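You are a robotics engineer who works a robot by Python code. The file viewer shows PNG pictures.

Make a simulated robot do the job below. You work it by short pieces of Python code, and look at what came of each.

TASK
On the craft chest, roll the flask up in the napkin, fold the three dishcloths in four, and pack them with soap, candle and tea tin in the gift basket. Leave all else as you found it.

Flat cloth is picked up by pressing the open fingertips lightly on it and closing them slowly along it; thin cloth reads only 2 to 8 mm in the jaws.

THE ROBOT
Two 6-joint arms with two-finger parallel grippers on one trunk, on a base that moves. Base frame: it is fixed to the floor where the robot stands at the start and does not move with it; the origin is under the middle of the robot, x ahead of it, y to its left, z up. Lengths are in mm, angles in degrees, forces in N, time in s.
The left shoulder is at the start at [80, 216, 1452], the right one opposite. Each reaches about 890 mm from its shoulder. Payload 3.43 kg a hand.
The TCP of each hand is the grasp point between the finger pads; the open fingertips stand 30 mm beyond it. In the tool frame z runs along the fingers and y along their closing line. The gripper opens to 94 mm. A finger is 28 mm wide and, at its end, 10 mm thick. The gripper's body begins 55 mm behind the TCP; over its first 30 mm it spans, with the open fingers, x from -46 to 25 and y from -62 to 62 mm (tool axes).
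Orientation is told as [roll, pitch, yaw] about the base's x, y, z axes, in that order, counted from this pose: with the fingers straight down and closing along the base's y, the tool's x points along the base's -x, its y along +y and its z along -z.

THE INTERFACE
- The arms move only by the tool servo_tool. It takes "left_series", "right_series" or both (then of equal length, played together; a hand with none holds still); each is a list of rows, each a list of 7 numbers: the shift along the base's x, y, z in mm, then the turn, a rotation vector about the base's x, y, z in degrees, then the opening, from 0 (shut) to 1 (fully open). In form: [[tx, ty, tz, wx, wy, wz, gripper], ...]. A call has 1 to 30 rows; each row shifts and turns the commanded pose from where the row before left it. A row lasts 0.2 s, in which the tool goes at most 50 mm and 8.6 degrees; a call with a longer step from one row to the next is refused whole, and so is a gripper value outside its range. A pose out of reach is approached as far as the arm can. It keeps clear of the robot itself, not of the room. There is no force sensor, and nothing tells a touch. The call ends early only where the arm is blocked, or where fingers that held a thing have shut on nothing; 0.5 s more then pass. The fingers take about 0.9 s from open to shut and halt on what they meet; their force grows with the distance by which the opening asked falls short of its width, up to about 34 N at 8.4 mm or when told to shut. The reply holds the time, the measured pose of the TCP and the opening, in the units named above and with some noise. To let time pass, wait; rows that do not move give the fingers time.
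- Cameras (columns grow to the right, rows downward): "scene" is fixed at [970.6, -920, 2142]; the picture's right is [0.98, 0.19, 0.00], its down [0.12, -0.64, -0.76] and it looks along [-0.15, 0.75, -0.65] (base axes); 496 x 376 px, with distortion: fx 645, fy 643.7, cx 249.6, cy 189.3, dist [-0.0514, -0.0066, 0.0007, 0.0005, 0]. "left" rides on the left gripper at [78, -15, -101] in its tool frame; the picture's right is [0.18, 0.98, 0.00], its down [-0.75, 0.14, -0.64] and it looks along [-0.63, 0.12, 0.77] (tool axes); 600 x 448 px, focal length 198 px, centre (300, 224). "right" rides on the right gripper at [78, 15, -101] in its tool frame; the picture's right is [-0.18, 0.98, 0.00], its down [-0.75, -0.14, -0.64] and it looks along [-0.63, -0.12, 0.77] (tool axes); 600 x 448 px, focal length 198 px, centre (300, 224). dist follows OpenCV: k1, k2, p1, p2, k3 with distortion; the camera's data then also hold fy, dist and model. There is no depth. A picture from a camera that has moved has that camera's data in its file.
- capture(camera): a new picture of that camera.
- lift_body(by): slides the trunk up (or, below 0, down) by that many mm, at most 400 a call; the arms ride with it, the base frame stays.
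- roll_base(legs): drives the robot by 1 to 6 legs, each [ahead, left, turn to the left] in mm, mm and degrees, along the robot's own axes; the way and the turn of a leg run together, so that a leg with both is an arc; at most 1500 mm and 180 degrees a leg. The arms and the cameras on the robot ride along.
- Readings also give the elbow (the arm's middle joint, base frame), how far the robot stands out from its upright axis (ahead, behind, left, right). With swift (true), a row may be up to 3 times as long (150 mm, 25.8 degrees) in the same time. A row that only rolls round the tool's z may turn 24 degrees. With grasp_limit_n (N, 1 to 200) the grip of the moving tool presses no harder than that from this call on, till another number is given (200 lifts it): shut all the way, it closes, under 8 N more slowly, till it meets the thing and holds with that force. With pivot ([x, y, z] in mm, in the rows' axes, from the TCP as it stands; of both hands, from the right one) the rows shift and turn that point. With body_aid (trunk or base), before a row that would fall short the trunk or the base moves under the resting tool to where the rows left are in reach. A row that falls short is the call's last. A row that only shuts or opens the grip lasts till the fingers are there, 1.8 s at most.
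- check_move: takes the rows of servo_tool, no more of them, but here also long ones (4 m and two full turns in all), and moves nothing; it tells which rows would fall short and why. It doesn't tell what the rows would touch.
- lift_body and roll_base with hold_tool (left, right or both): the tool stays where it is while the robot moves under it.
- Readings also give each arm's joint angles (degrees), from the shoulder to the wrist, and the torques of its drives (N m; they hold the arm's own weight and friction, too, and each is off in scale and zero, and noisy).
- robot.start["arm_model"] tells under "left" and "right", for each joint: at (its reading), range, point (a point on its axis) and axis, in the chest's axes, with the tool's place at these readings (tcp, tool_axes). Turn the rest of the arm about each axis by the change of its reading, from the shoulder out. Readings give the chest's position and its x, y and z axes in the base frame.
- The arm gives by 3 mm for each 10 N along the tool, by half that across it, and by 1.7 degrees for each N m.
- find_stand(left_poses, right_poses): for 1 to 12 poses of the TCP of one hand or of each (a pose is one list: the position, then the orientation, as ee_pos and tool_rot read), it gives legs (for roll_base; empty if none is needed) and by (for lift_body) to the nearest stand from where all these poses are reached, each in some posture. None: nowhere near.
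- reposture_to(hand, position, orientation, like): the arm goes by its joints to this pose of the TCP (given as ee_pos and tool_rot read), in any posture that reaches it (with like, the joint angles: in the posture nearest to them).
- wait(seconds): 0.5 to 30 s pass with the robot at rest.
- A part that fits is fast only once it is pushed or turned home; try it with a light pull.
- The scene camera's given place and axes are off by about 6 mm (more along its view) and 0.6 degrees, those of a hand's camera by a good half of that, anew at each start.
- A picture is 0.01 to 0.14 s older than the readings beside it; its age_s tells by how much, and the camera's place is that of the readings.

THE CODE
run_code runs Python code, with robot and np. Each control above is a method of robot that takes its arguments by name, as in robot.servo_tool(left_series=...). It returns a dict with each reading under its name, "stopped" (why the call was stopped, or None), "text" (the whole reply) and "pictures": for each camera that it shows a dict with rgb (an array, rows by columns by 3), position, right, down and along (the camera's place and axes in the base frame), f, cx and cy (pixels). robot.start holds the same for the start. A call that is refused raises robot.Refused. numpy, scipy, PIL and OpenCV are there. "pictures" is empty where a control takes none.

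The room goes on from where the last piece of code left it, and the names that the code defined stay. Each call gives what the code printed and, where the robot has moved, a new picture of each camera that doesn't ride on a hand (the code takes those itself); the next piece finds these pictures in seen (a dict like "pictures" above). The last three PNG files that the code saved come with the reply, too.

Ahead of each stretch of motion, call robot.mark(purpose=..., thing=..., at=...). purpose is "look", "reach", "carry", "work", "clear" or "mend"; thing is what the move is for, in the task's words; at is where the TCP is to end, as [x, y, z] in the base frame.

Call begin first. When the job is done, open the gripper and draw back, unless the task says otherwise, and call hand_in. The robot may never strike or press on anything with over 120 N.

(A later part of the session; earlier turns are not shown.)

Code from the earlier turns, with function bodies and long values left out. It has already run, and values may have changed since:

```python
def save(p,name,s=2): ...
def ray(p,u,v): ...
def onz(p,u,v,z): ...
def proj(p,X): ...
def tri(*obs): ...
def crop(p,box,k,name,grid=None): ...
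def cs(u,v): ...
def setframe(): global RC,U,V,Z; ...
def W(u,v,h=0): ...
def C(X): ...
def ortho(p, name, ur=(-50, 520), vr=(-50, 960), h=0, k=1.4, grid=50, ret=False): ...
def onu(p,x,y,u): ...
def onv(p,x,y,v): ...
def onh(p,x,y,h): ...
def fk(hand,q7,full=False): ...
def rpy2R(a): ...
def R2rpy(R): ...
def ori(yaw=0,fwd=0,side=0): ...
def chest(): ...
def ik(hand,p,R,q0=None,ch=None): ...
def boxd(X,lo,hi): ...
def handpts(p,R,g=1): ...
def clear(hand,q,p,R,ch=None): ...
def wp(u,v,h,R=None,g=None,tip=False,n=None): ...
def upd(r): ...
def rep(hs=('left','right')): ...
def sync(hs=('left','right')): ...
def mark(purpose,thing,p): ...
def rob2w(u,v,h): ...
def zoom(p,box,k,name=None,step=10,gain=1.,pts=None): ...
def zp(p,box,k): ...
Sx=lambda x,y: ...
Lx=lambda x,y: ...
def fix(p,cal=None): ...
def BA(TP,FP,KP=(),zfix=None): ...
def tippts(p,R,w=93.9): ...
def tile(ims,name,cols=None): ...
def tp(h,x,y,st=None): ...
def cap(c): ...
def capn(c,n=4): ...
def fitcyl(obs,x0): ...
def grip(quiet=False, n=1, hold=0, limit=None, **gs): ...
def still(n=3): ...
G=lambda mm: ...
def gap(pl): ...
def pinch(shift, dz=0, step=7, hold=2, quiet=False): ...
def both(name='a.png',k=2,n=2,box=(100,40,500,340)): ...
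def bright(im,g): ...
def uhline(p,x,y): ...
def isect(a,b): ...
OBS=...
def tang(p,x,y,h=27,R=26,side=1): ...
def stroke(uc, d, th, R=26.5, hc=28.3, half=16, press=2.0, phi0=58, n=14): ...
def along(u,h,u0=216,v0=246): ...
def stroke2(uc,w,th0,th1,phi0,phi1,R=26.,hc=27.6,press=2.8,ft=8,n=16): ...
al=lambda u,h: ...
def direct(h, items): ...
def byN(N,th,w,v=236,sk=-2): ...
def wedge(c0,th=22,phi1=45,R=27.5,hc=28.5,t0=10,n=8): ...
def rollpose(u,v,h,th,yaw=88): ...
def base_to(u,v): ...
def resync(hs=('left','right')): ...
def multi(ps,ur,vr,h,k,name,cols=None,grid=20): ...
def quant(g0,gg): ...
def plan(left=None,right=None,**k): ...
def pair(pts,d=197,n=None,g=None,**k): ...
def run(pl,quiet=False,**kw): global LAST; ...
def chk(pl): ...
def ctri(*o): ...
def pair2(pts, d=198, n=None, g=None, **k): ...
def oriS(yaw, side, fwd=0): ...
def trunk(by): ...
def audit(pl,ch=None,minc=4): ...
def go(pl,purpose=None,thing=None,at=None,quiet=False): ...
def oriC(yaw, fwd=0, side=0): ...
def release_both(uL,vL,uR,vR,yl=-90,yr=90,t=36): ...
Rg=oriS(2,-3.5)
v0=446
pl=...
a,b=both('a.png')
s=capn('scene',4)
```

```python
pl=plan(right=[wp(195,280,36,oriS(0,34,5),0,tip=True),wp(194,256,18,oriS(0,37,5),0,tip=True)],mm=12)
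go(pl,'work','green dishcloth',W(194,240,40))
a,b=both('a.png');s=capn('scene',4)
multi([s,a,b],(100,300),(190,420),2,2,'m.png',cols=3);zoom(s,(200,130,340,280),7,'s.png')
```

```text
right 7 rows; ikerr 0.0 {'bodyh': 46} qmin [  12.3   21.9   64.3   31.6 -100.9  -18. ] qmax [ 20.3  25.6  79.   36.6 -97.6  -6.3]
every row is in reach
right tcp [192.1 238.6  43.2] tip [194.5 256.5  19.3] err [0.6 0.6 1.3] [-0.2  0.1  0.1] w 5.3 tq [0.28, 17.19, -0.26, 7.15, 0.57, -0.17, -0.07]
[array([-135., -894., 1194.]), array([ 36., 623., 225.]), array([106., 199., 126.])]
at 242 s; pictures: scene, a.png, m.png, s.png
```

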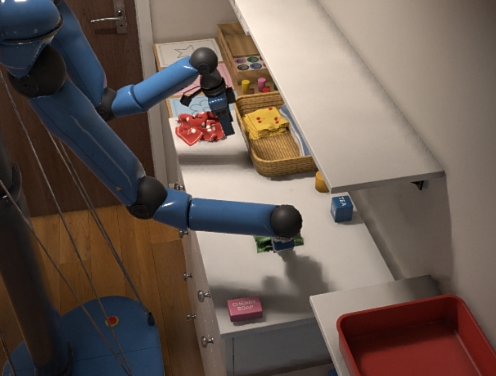

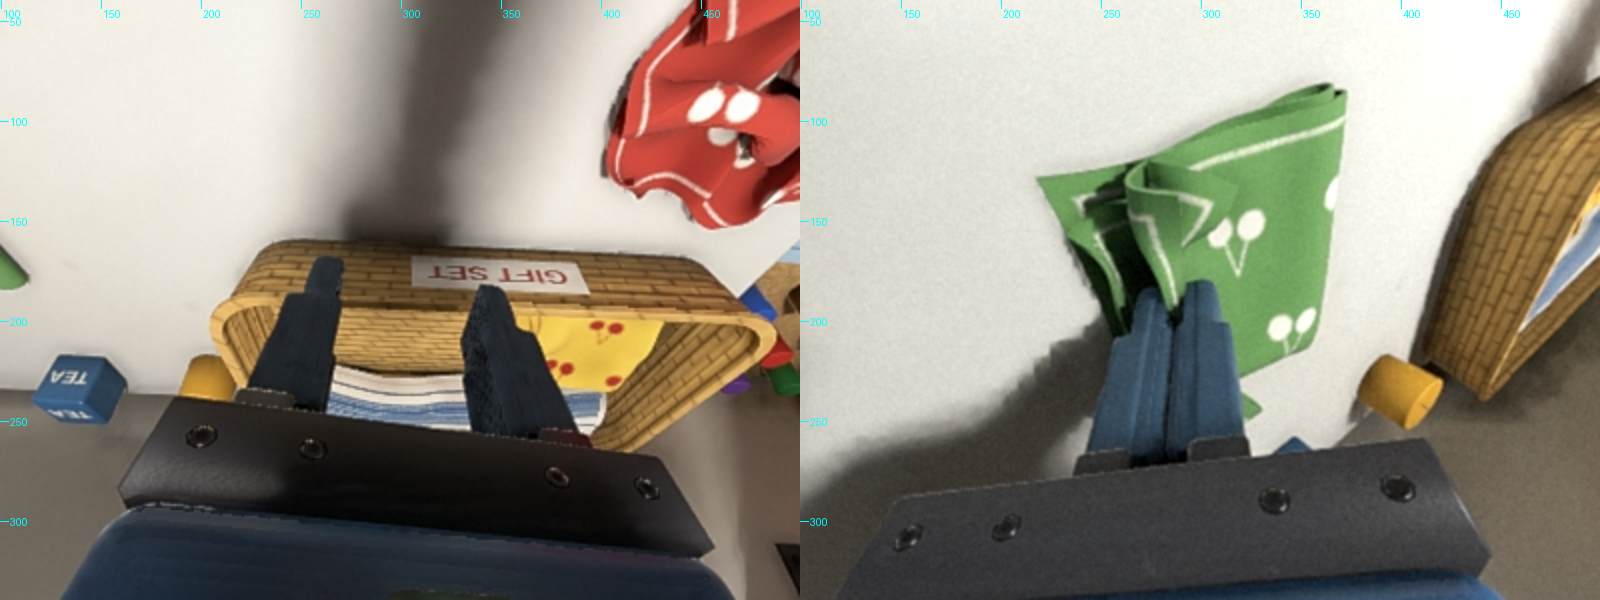

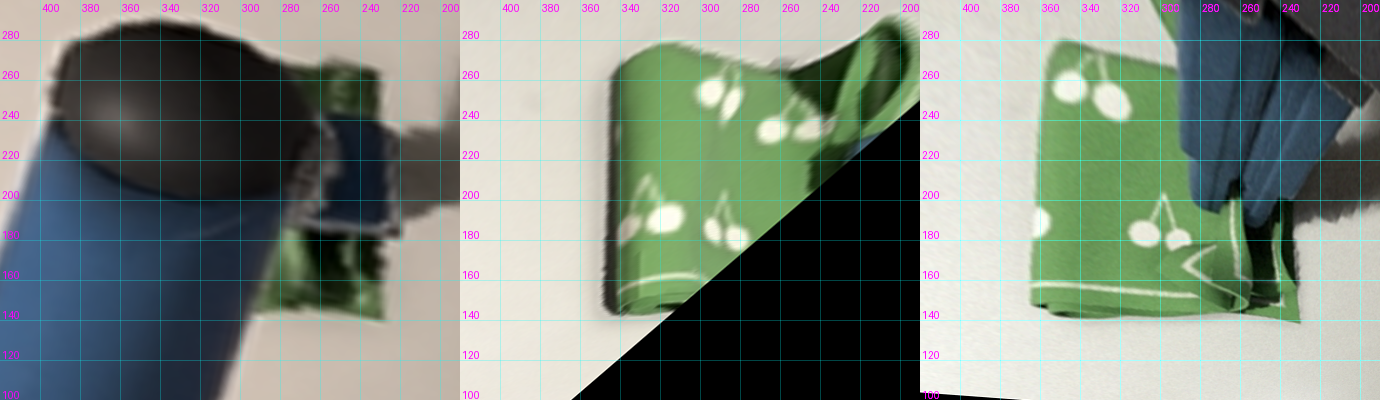

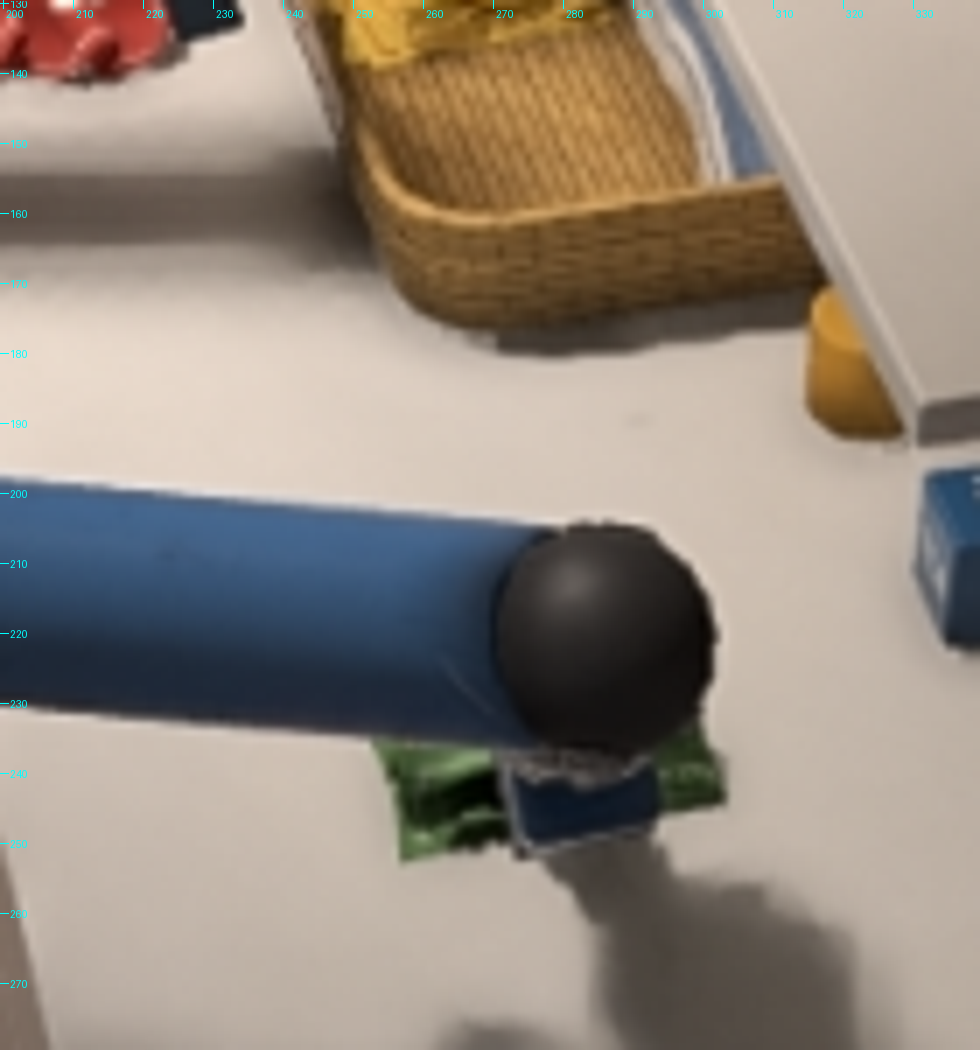

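```python
Rq=oriS(0,37,5);g=G(24)
mark('clear','green dishcloth',W(194,180,70))
run(direct('right',[(W(194,252,16),Rq,0),(W(194,253,20),Rq,g),(W(194,254,21),Rq,g),(W(194,254,21),Rq,g)]))
a,b=both('a.png');zoom(b,(190,70,400,270),5,'b.png',gain=1.5)
```

```text
right tcp [191.7 236.6  46.9] tip [194.  254.5  23. ] err [0.1 0.6 2. ] [-0.3  0.1  0.1] w 24.5 tq [-0.23, 17.48, 0.25, 6.99, 0.63, -0.35, 0.03]
at 243 s; pictures: scene, a.png, b.png
```

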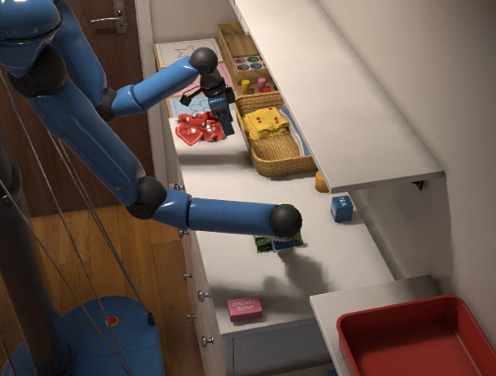

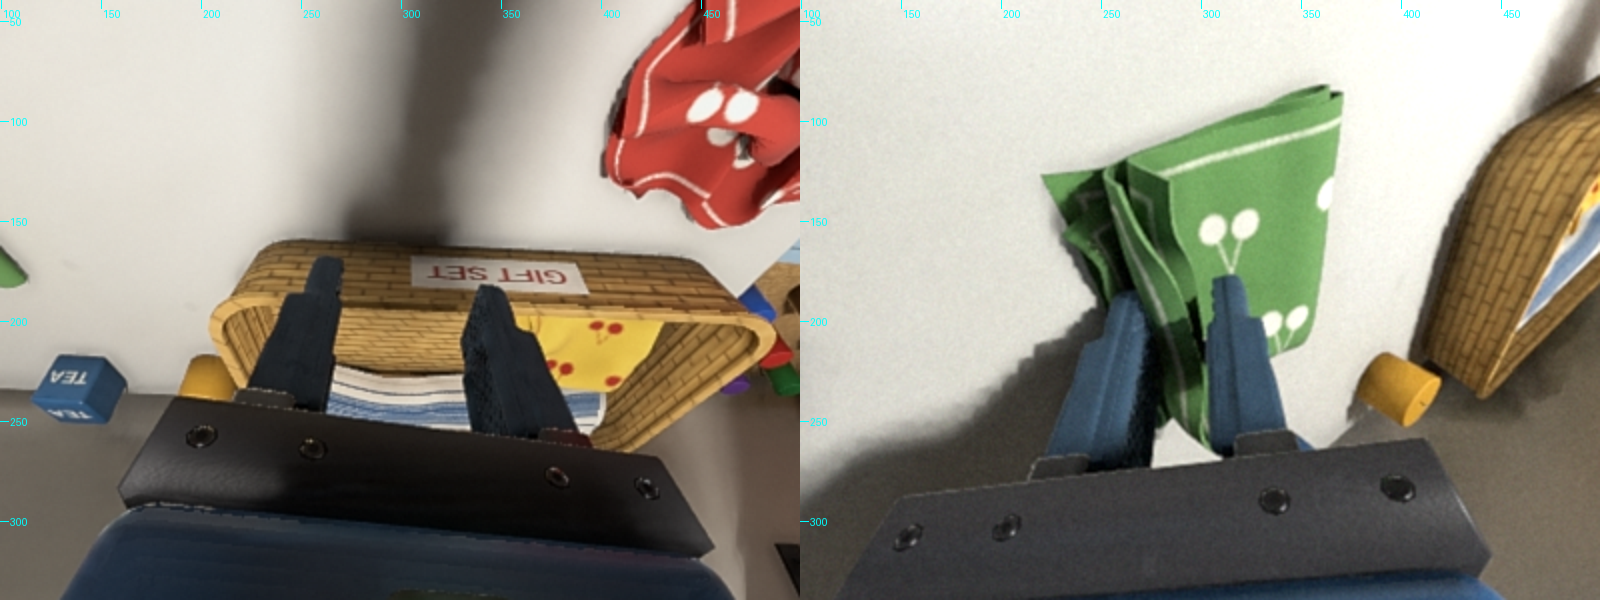

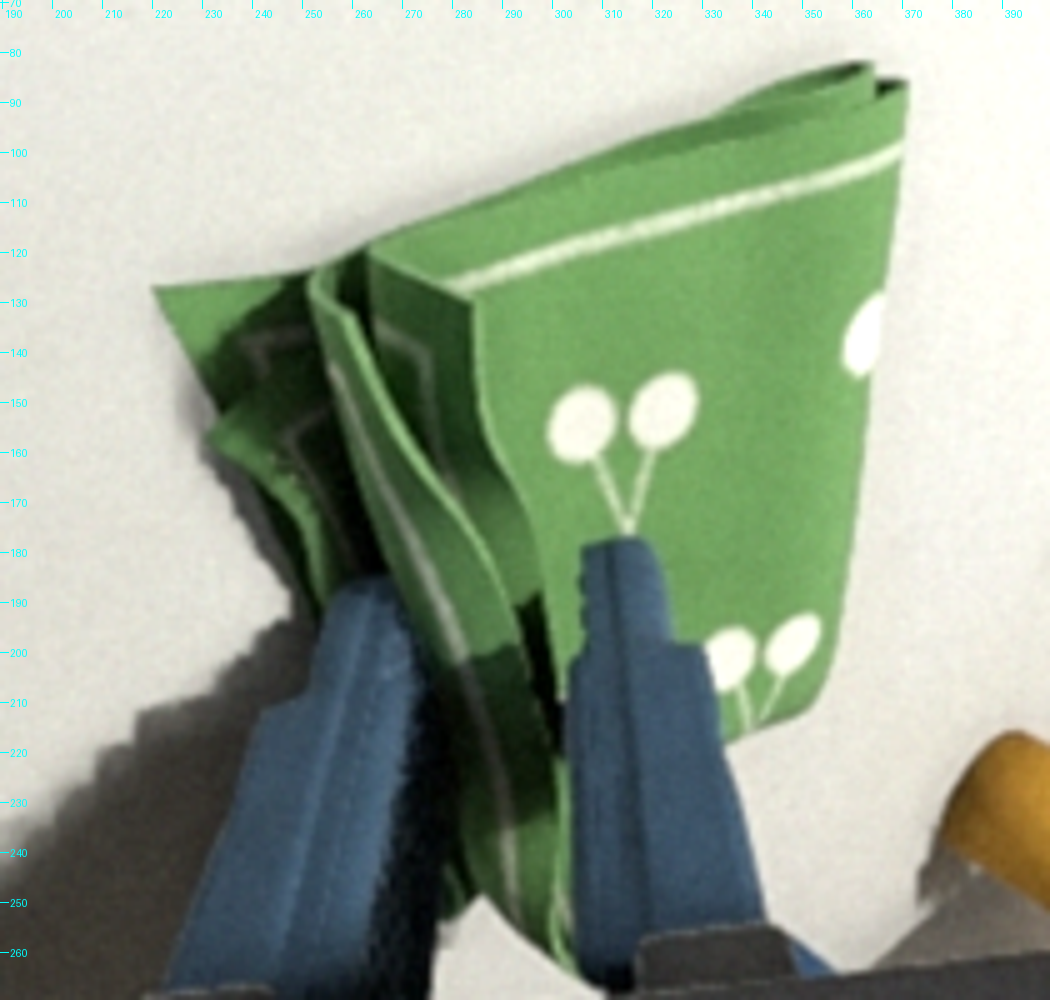

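```python
run(direct('right',[(W(194,246,21),Rq,g),(W(194,236,20),Rq,g),(W(194,226,18),Rq,g),(W(194,216,16),oriS(0,35,5),g),(W(194,206,15),oriS(0,33,5),g),(W(194,196,16),oriS(0,33,5),g),(W(192,186,26),oriS(0,31,5),g),(W(186,180,48),oriS(2,27,6),g)]))
a,b=both('a.png');zoom(b,(230,70,440,270),5,'b.png',gain=1.5);s=capn('scene',4)
multi([s,a,b],(100,300),(190,420),2,2,'m.png',cols=3)
```

```text
right tcp [182.5 167.8  77.2] tip [184.9 181.4  50.6] err [-1.   1.5  2.6] [-0.2  0.1  0.2] w 24.5 tq [0.83, 16.85, -0.23, 6.38, 0.48, -0.18, -0.03]
[array([-135., -894., 1194.]), array([ 35., 624., 225.]), array([ 96., 141., 164.])]
at 245 s; pictures: scene, a.png, b.png, m.png
```

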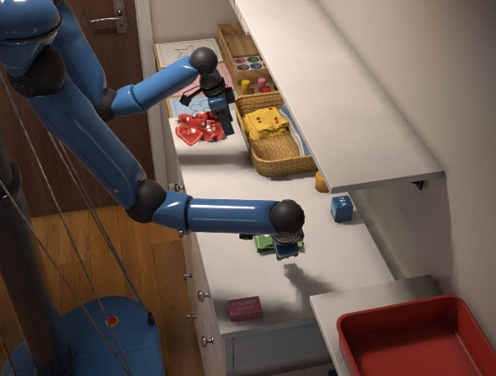

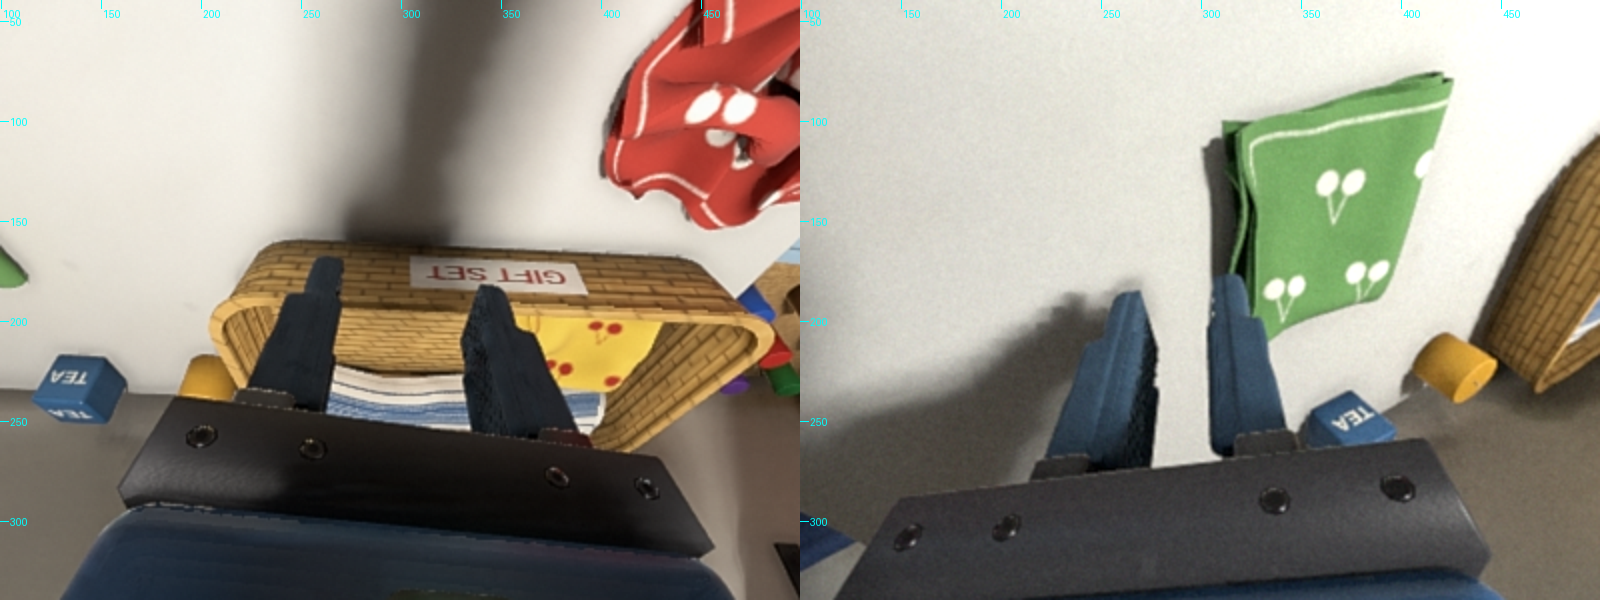

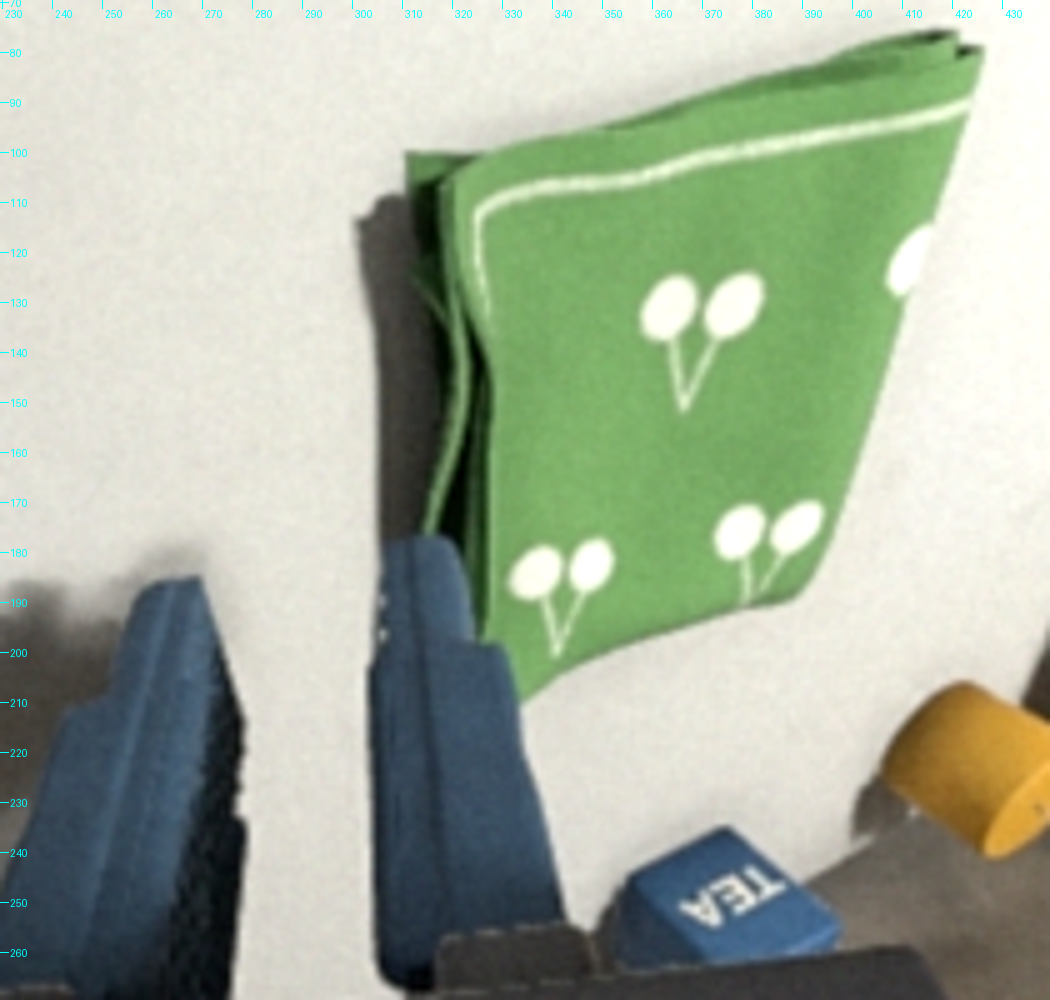

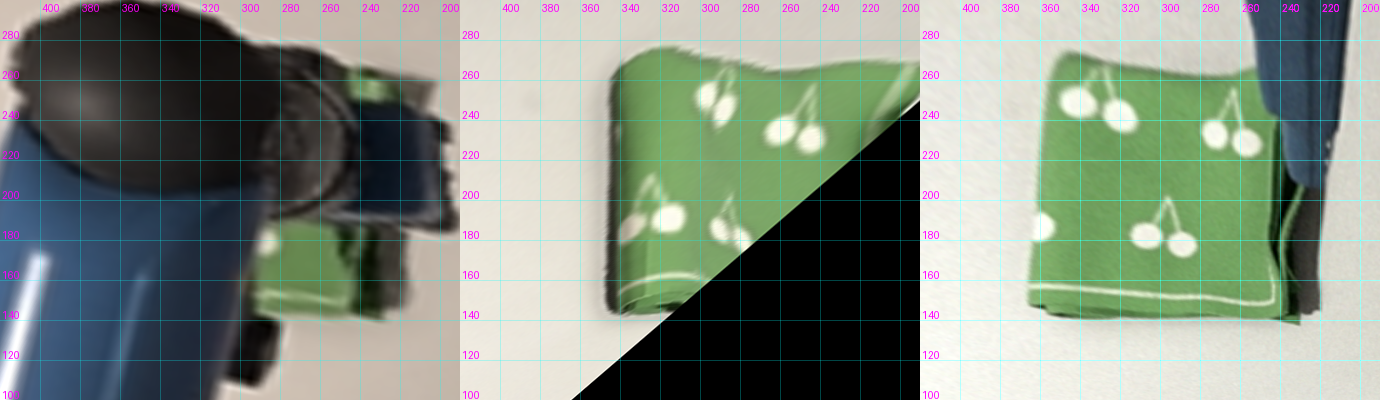

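```python
Rs=oriS(0,-5)
pl=plan(left=[wp(165,500,135,ori(-4,14,-2),G(56),tip=True),wp(188,380,125,ori(0,12,-4),G(56),tip=True),wp(190,335,118,oriS(0,-5,12),G(56),tip=True)],
        right=[wp(150,170,110,ori(35,20,18),G(44),tip=True),wp(90,150,170,ori(75,28,8),G(44),tip=True)])
print(audit(pl),chk(pl))
```

```text
left 15 rows; ikerr 0.0 {'shelf': 36} qmin [ -39.7   12.5   66.    -5.  -108.5    6.2] qmax [-15.5  39.5 110.2  -3.8 -93.1  39.2]
right 15 rows; ikerr 0.0 {} qmin [  25.1    4.7   74.3   22.1 -108.9  -95.3] qmax [  31.6   25.7  126.2   27.2 -104.6  -23.8]
gap 124
every row is in reach
True True
at 245 s; pictures: scene
```

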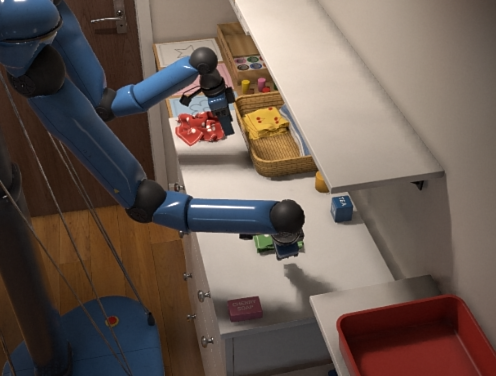

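```python
go(pl,'reach','green dishcloth',W(203,330,32));trunk(-85)
a,b=both('a.png');s=capn('scene',4);print(OBS)
multi([s,a,b],(100,300),(190,420),2,2,'m.png',cols=3)
```

```text
left 15 rows; ikerr 0.0 {'shelf': 36} qmin [ -39.7   12.5   66.    -5.  -108.5    6.2] qmax [-15.5  39.5 110.2  -3.8 -93.1  39.2]
right 15 rows; ikerr 0.0 {} qmin [  25.1    4.7   74.3   22.1 -108.9  -95.3] qmax [  31.6   25.7  126.2   27.2 -104.6  -23.8]
gap 124
every row is in reach
left tcp [182.3 339.8 147. ] tip [188.5 337.4 117.7] err [-1.5  2.2 -0.2] [0.3 0.1 0.1] w 56.1 tq [0.52, 18.66, -0.52, 7.73, 0.13, 0.35, -0.02]
right tcp [ 76.  146.9 197.9] tip [ 90.1 150.9 171.7] err [0.  0.9 1.7] [-0.1 -0.1  0. ] w 44.0 tq [0.35, 9.87, 0.05, 6.67, 0.29, 0.37, -0.02]
None [177.7, 261.2, 1417.5]
left tcp [183. 340.  63.] tip [189.2 337.5  33.8] err [-1.5  2.2 -0.2] [ 0.3 -0.   0.1] w 56.1 tq [0.02, 18.79, -0.47, 7.34, 0.05, 0.42, 0.05]
right tcp [ 76.  146.8 113.8] tip [ 90.1 150.8  87.6] err [0.  0.9 1.7] [-0.1 -0.1 -0.1] w 44.0 tq [0.0, 9.97, 0.17, 6.31, 0.14, 0.45, -0.14]
{'shelf': ((225, -5, 367), (480, 905, 392)), 'shelf2': ((186, -900, 95), (480, -45, 290)), 'wall': ((466, -900, -900), (600, 1500, 1500)), 'shelf3': ((268, 950, 220), (480, 1600, 300)), 'brk': ((400, 815, 280), (480, 855, 370))}
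[array([-135., -894., 1194.]), array([ 85., 332., 148.]), array([ -1.,  66., 170.])]
at 250 s; pictures: scene, a.png, m.png
```

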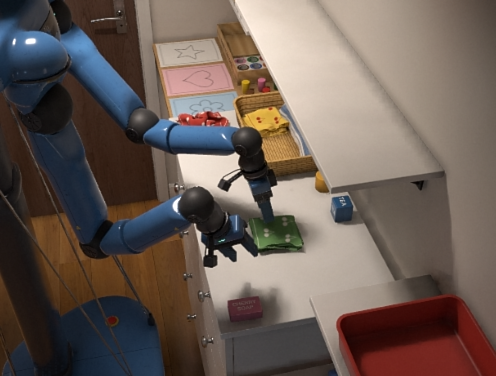

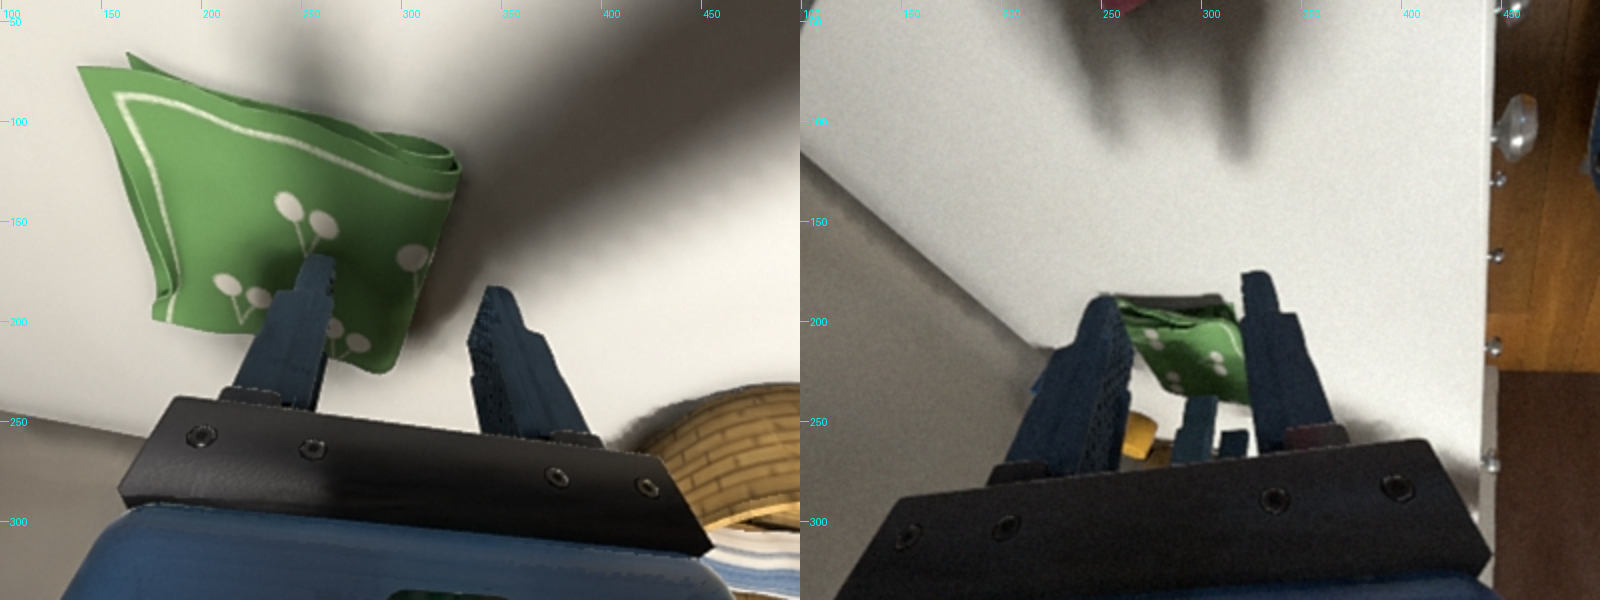

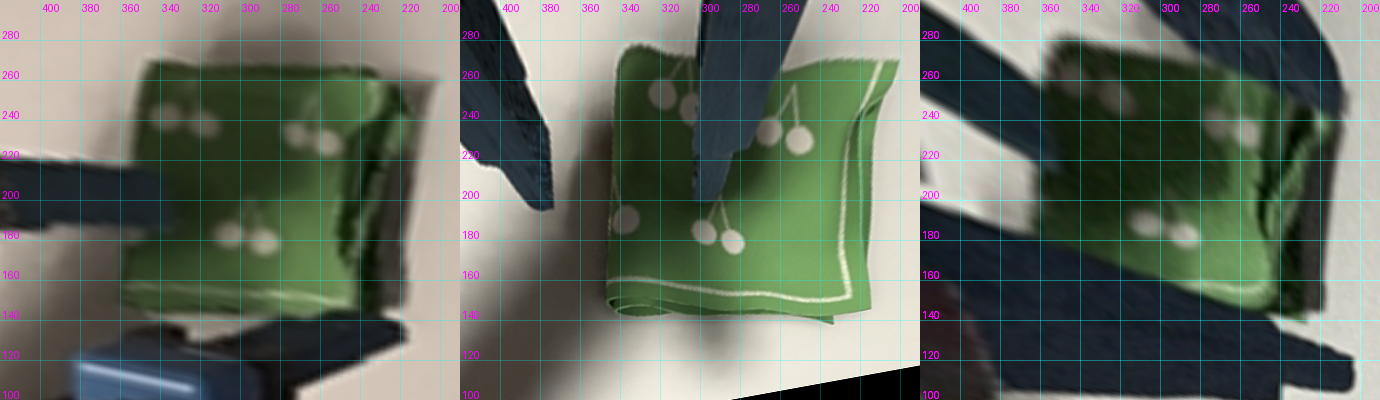

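```python
Rs=oriS(-3,-5)
pl=plan(left=[wp(200,324,22,oriS(-2,-5,3),G(56),tip=True),wp(204,321.5,9,Rs,G(56),tip=True),wp(204,321.5,1.5,Rs,G(56),tip=True)],mm=9)
go(pl,'reach','green dishcloth',W(204,324,32))
pinch(dict(left=-6*V),dz=.5,step=6)
a,b=both('a.png');zoom(a,(130,50,380,270),4,'b.png')
```

```text
left 6 rows; ikerr 0.0 {'shelf': 67} qmin [-39.2  41.3  32.3  -2.5 -93.2  33.8] qmax [-36.9  54.7  62.9   4.2 -84.2  38.6]
every row is in reach
left tcp [202.6 326.2  33.7] tip [202.4 323.7   3.8] err [-1.5  2.1  2.3] [0.1 0.1 0.1] w 56.1 tq [0.12, 18.56, -0.54, 6.38, 0.27, 0.7, -0.02]
left tcp [202.5 321.7  33.5] tip [202.5 318.8   3.6] err [-1.6  3.6  1.6] [-0.4 -0.2  0.3] w 6.5 tq [-1.02, 19.13, -0.5, 6.07, 0.21, 0.06, 0.08]
at 256 s; pictures: scene, a.png, b.png
```

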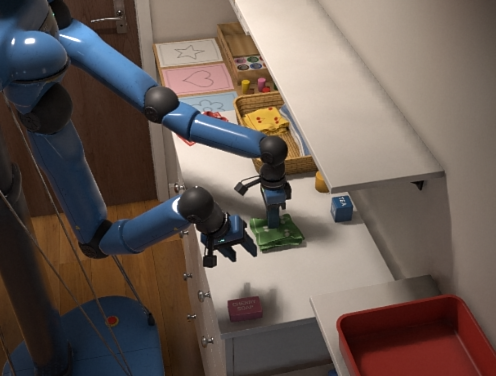

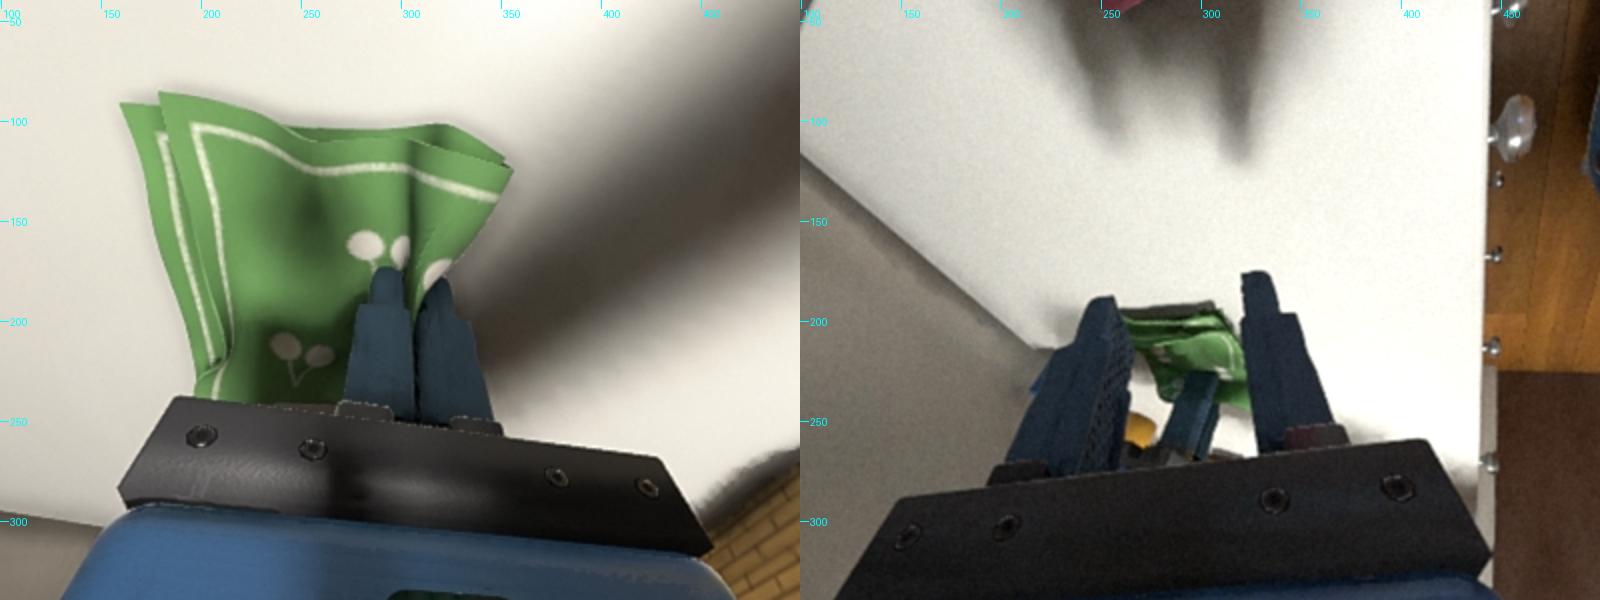

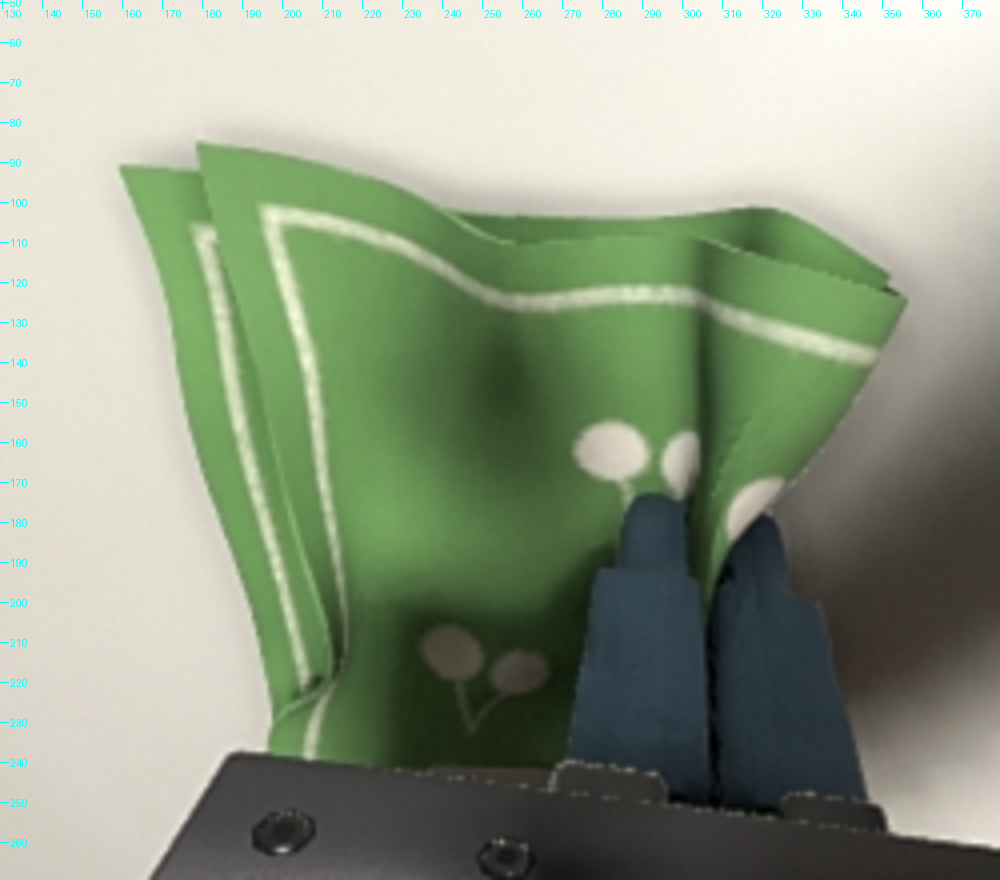

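```python
pl=plan(left=[wp(204,322,50,oriS(-3,-18),0,tip=True),wp(208,345,110,oriS(-2,-35,3),0,tip=True),wp(240,410,145,oriS(0,-50,8),0,tip=True),wp(280,470,145,oriS(0,-55,8),0,tip=True)],mm=22)
go(pl,'carry','green dishcloth',W(291,690,45))
a,b=both('a.png');s=capn('scene',4);zoom(s,(200,110,340,260),7,'s.png')
```

```text
left 14 rows; ikerr 0.0 {'shelf': 16} qmin [-36.5  33.   37.2   6.5 -95.1  17. ] qmax [ -6.2  53.1  83.6  53.  -86.   33.4]
every row is in reach
left tcp [273.9 497.7 160.7] tip [277.6 473.1 143.8] err [-2.5  3.2 -1.3] [-0.2  0.1  0.3] w 6.2 tq [0.14, 18.98, -0.54, 7.23, 0.92, 0.62, -0.01]
at 261 s; pictures: scene, a.png, s.png
```

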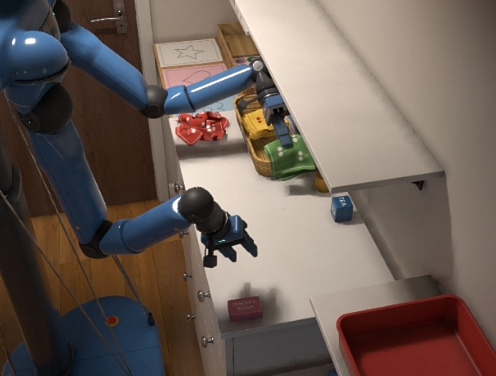

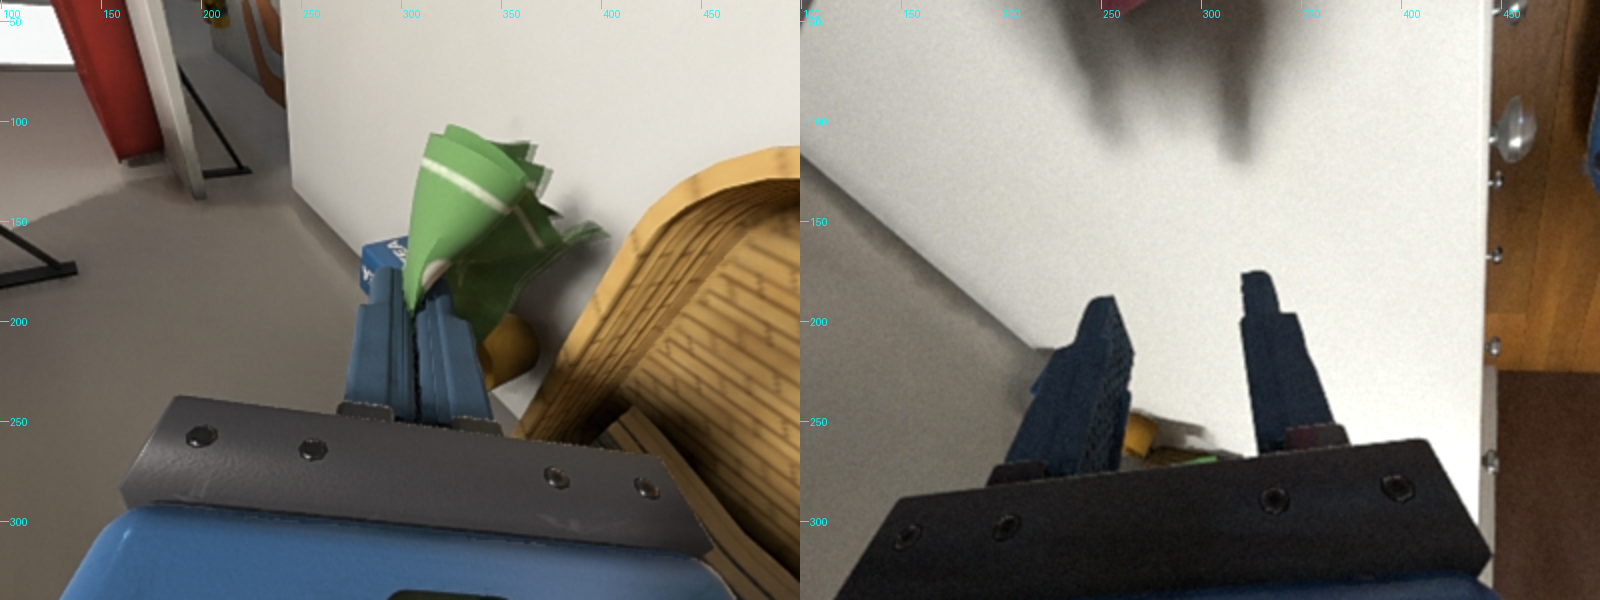

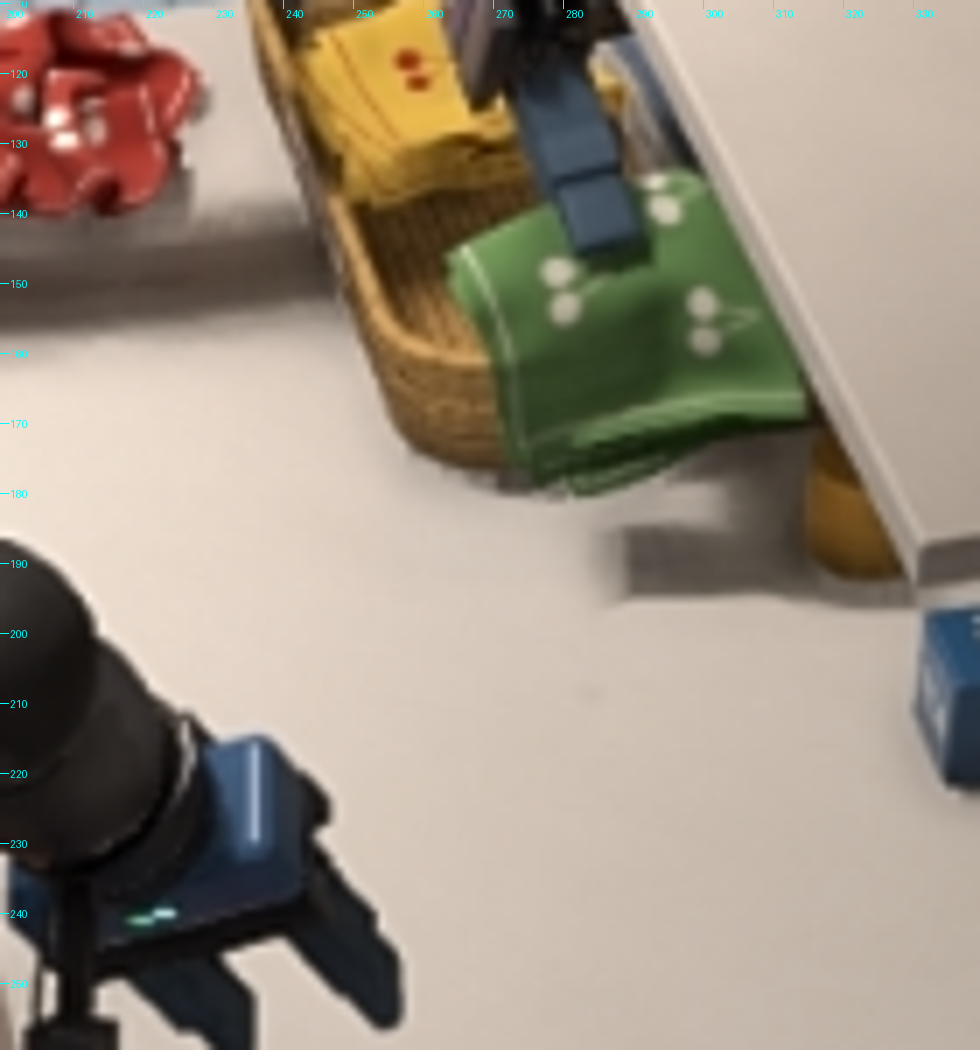

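```python
pl=plan(left=[wp(291,530,138,oriS(0,-55,8),0,tip=True),wp(293,580,115,oriS(0,-55,8),0,tip=True),wp(293,618,88,oriS(0,-54,7),0,tip=True)],mm=14)
go(pl)
a,b=both('a.png');s=capn('scene',4);zoom(s,(200,80,340,210),7,'s.png');zoom(a,(220,60,470,290),4,'b.png')
```

```text
left 13 rows; ikerr 0.0 {'shelf': 39} qmin [ -5.5  36.6  61.1  53.2 -96.5  -0.1] qmax [  8.6  38.5  74.2  55.8 -90.9  16.6]
every row is in reach
left tcp [287.7 644.9 104.2] tip [290.9 620.7  86.8] err [-2.1  2.7 -1.2] [-0.1 -0.   0.2] w 6.2 tq [-0.27, 18.65, -0.55, 7.59, 0.99, 0.19, 0.1]
at 264 s; pictures: scene, a.png, s.png, b.png
```

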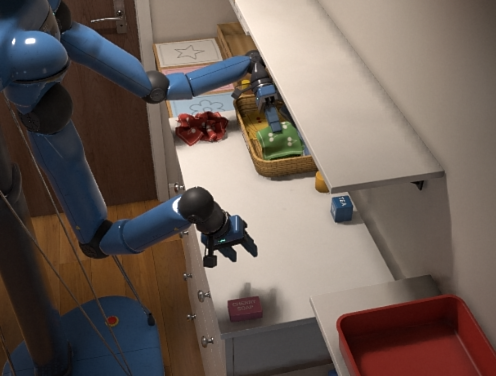

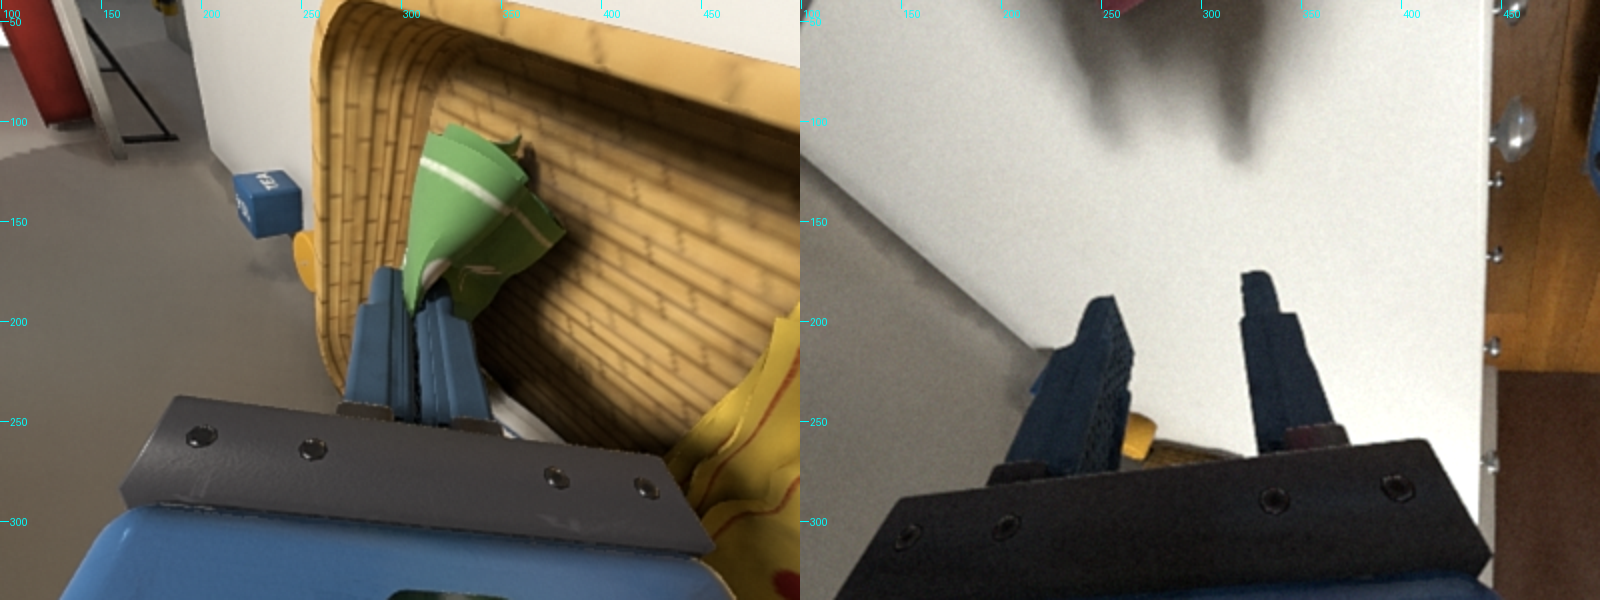

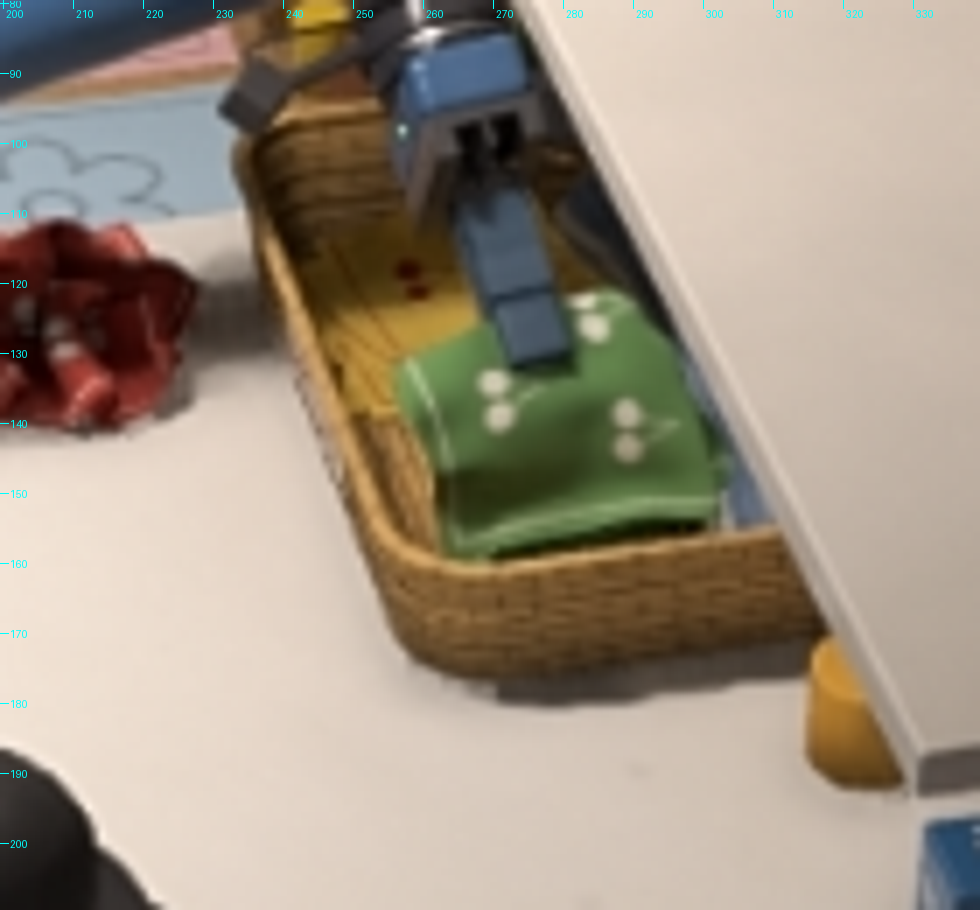

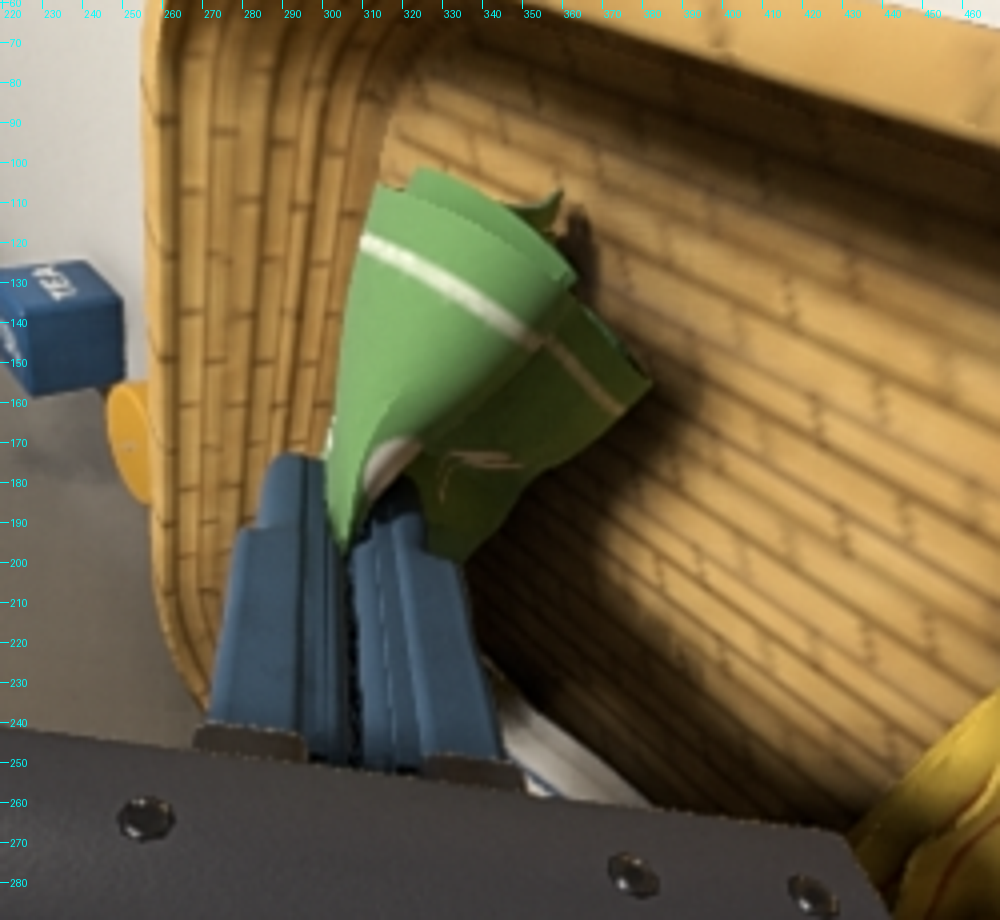

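```python
pl=plan(left=[wp(293,655,66,oriS(0,-50,6),0,tip=True),wp(293,677,42,oriS(0,-42,5),0,tip=True),wp(293,682,24,oriS(0,-34,4),0,tip=True)],mm=11)
go(pl)
a,b=both('a.png');s=capn('scene',4);zoom(s,(200,80,340,210),7,'s.png');zoom(a,(170,50,470,290),4,'b.png')
```

```text
left 9 rows; ikerr 0.0 {'shelf3': 63, 'bodyh': 58} qmin [  9.   38.8  55.5  34.5 -97.8  -5.6] qmax [ 11.4  40.8  60.6  54.5 -96.7  -0.6]
every row is in reach
left tcp [288.8 701.1  47.7] tip [290.8 684.2  22.9] err [-2.2  2.3 -1.1] [-0.1  0.1  0.3] w 6.2 tq [-0.21, 18.85, -0.48, 7.13, 0.71, 0.14, 0.08]
at 266 s; pictures: scene, a.png, s.png, b.png
```

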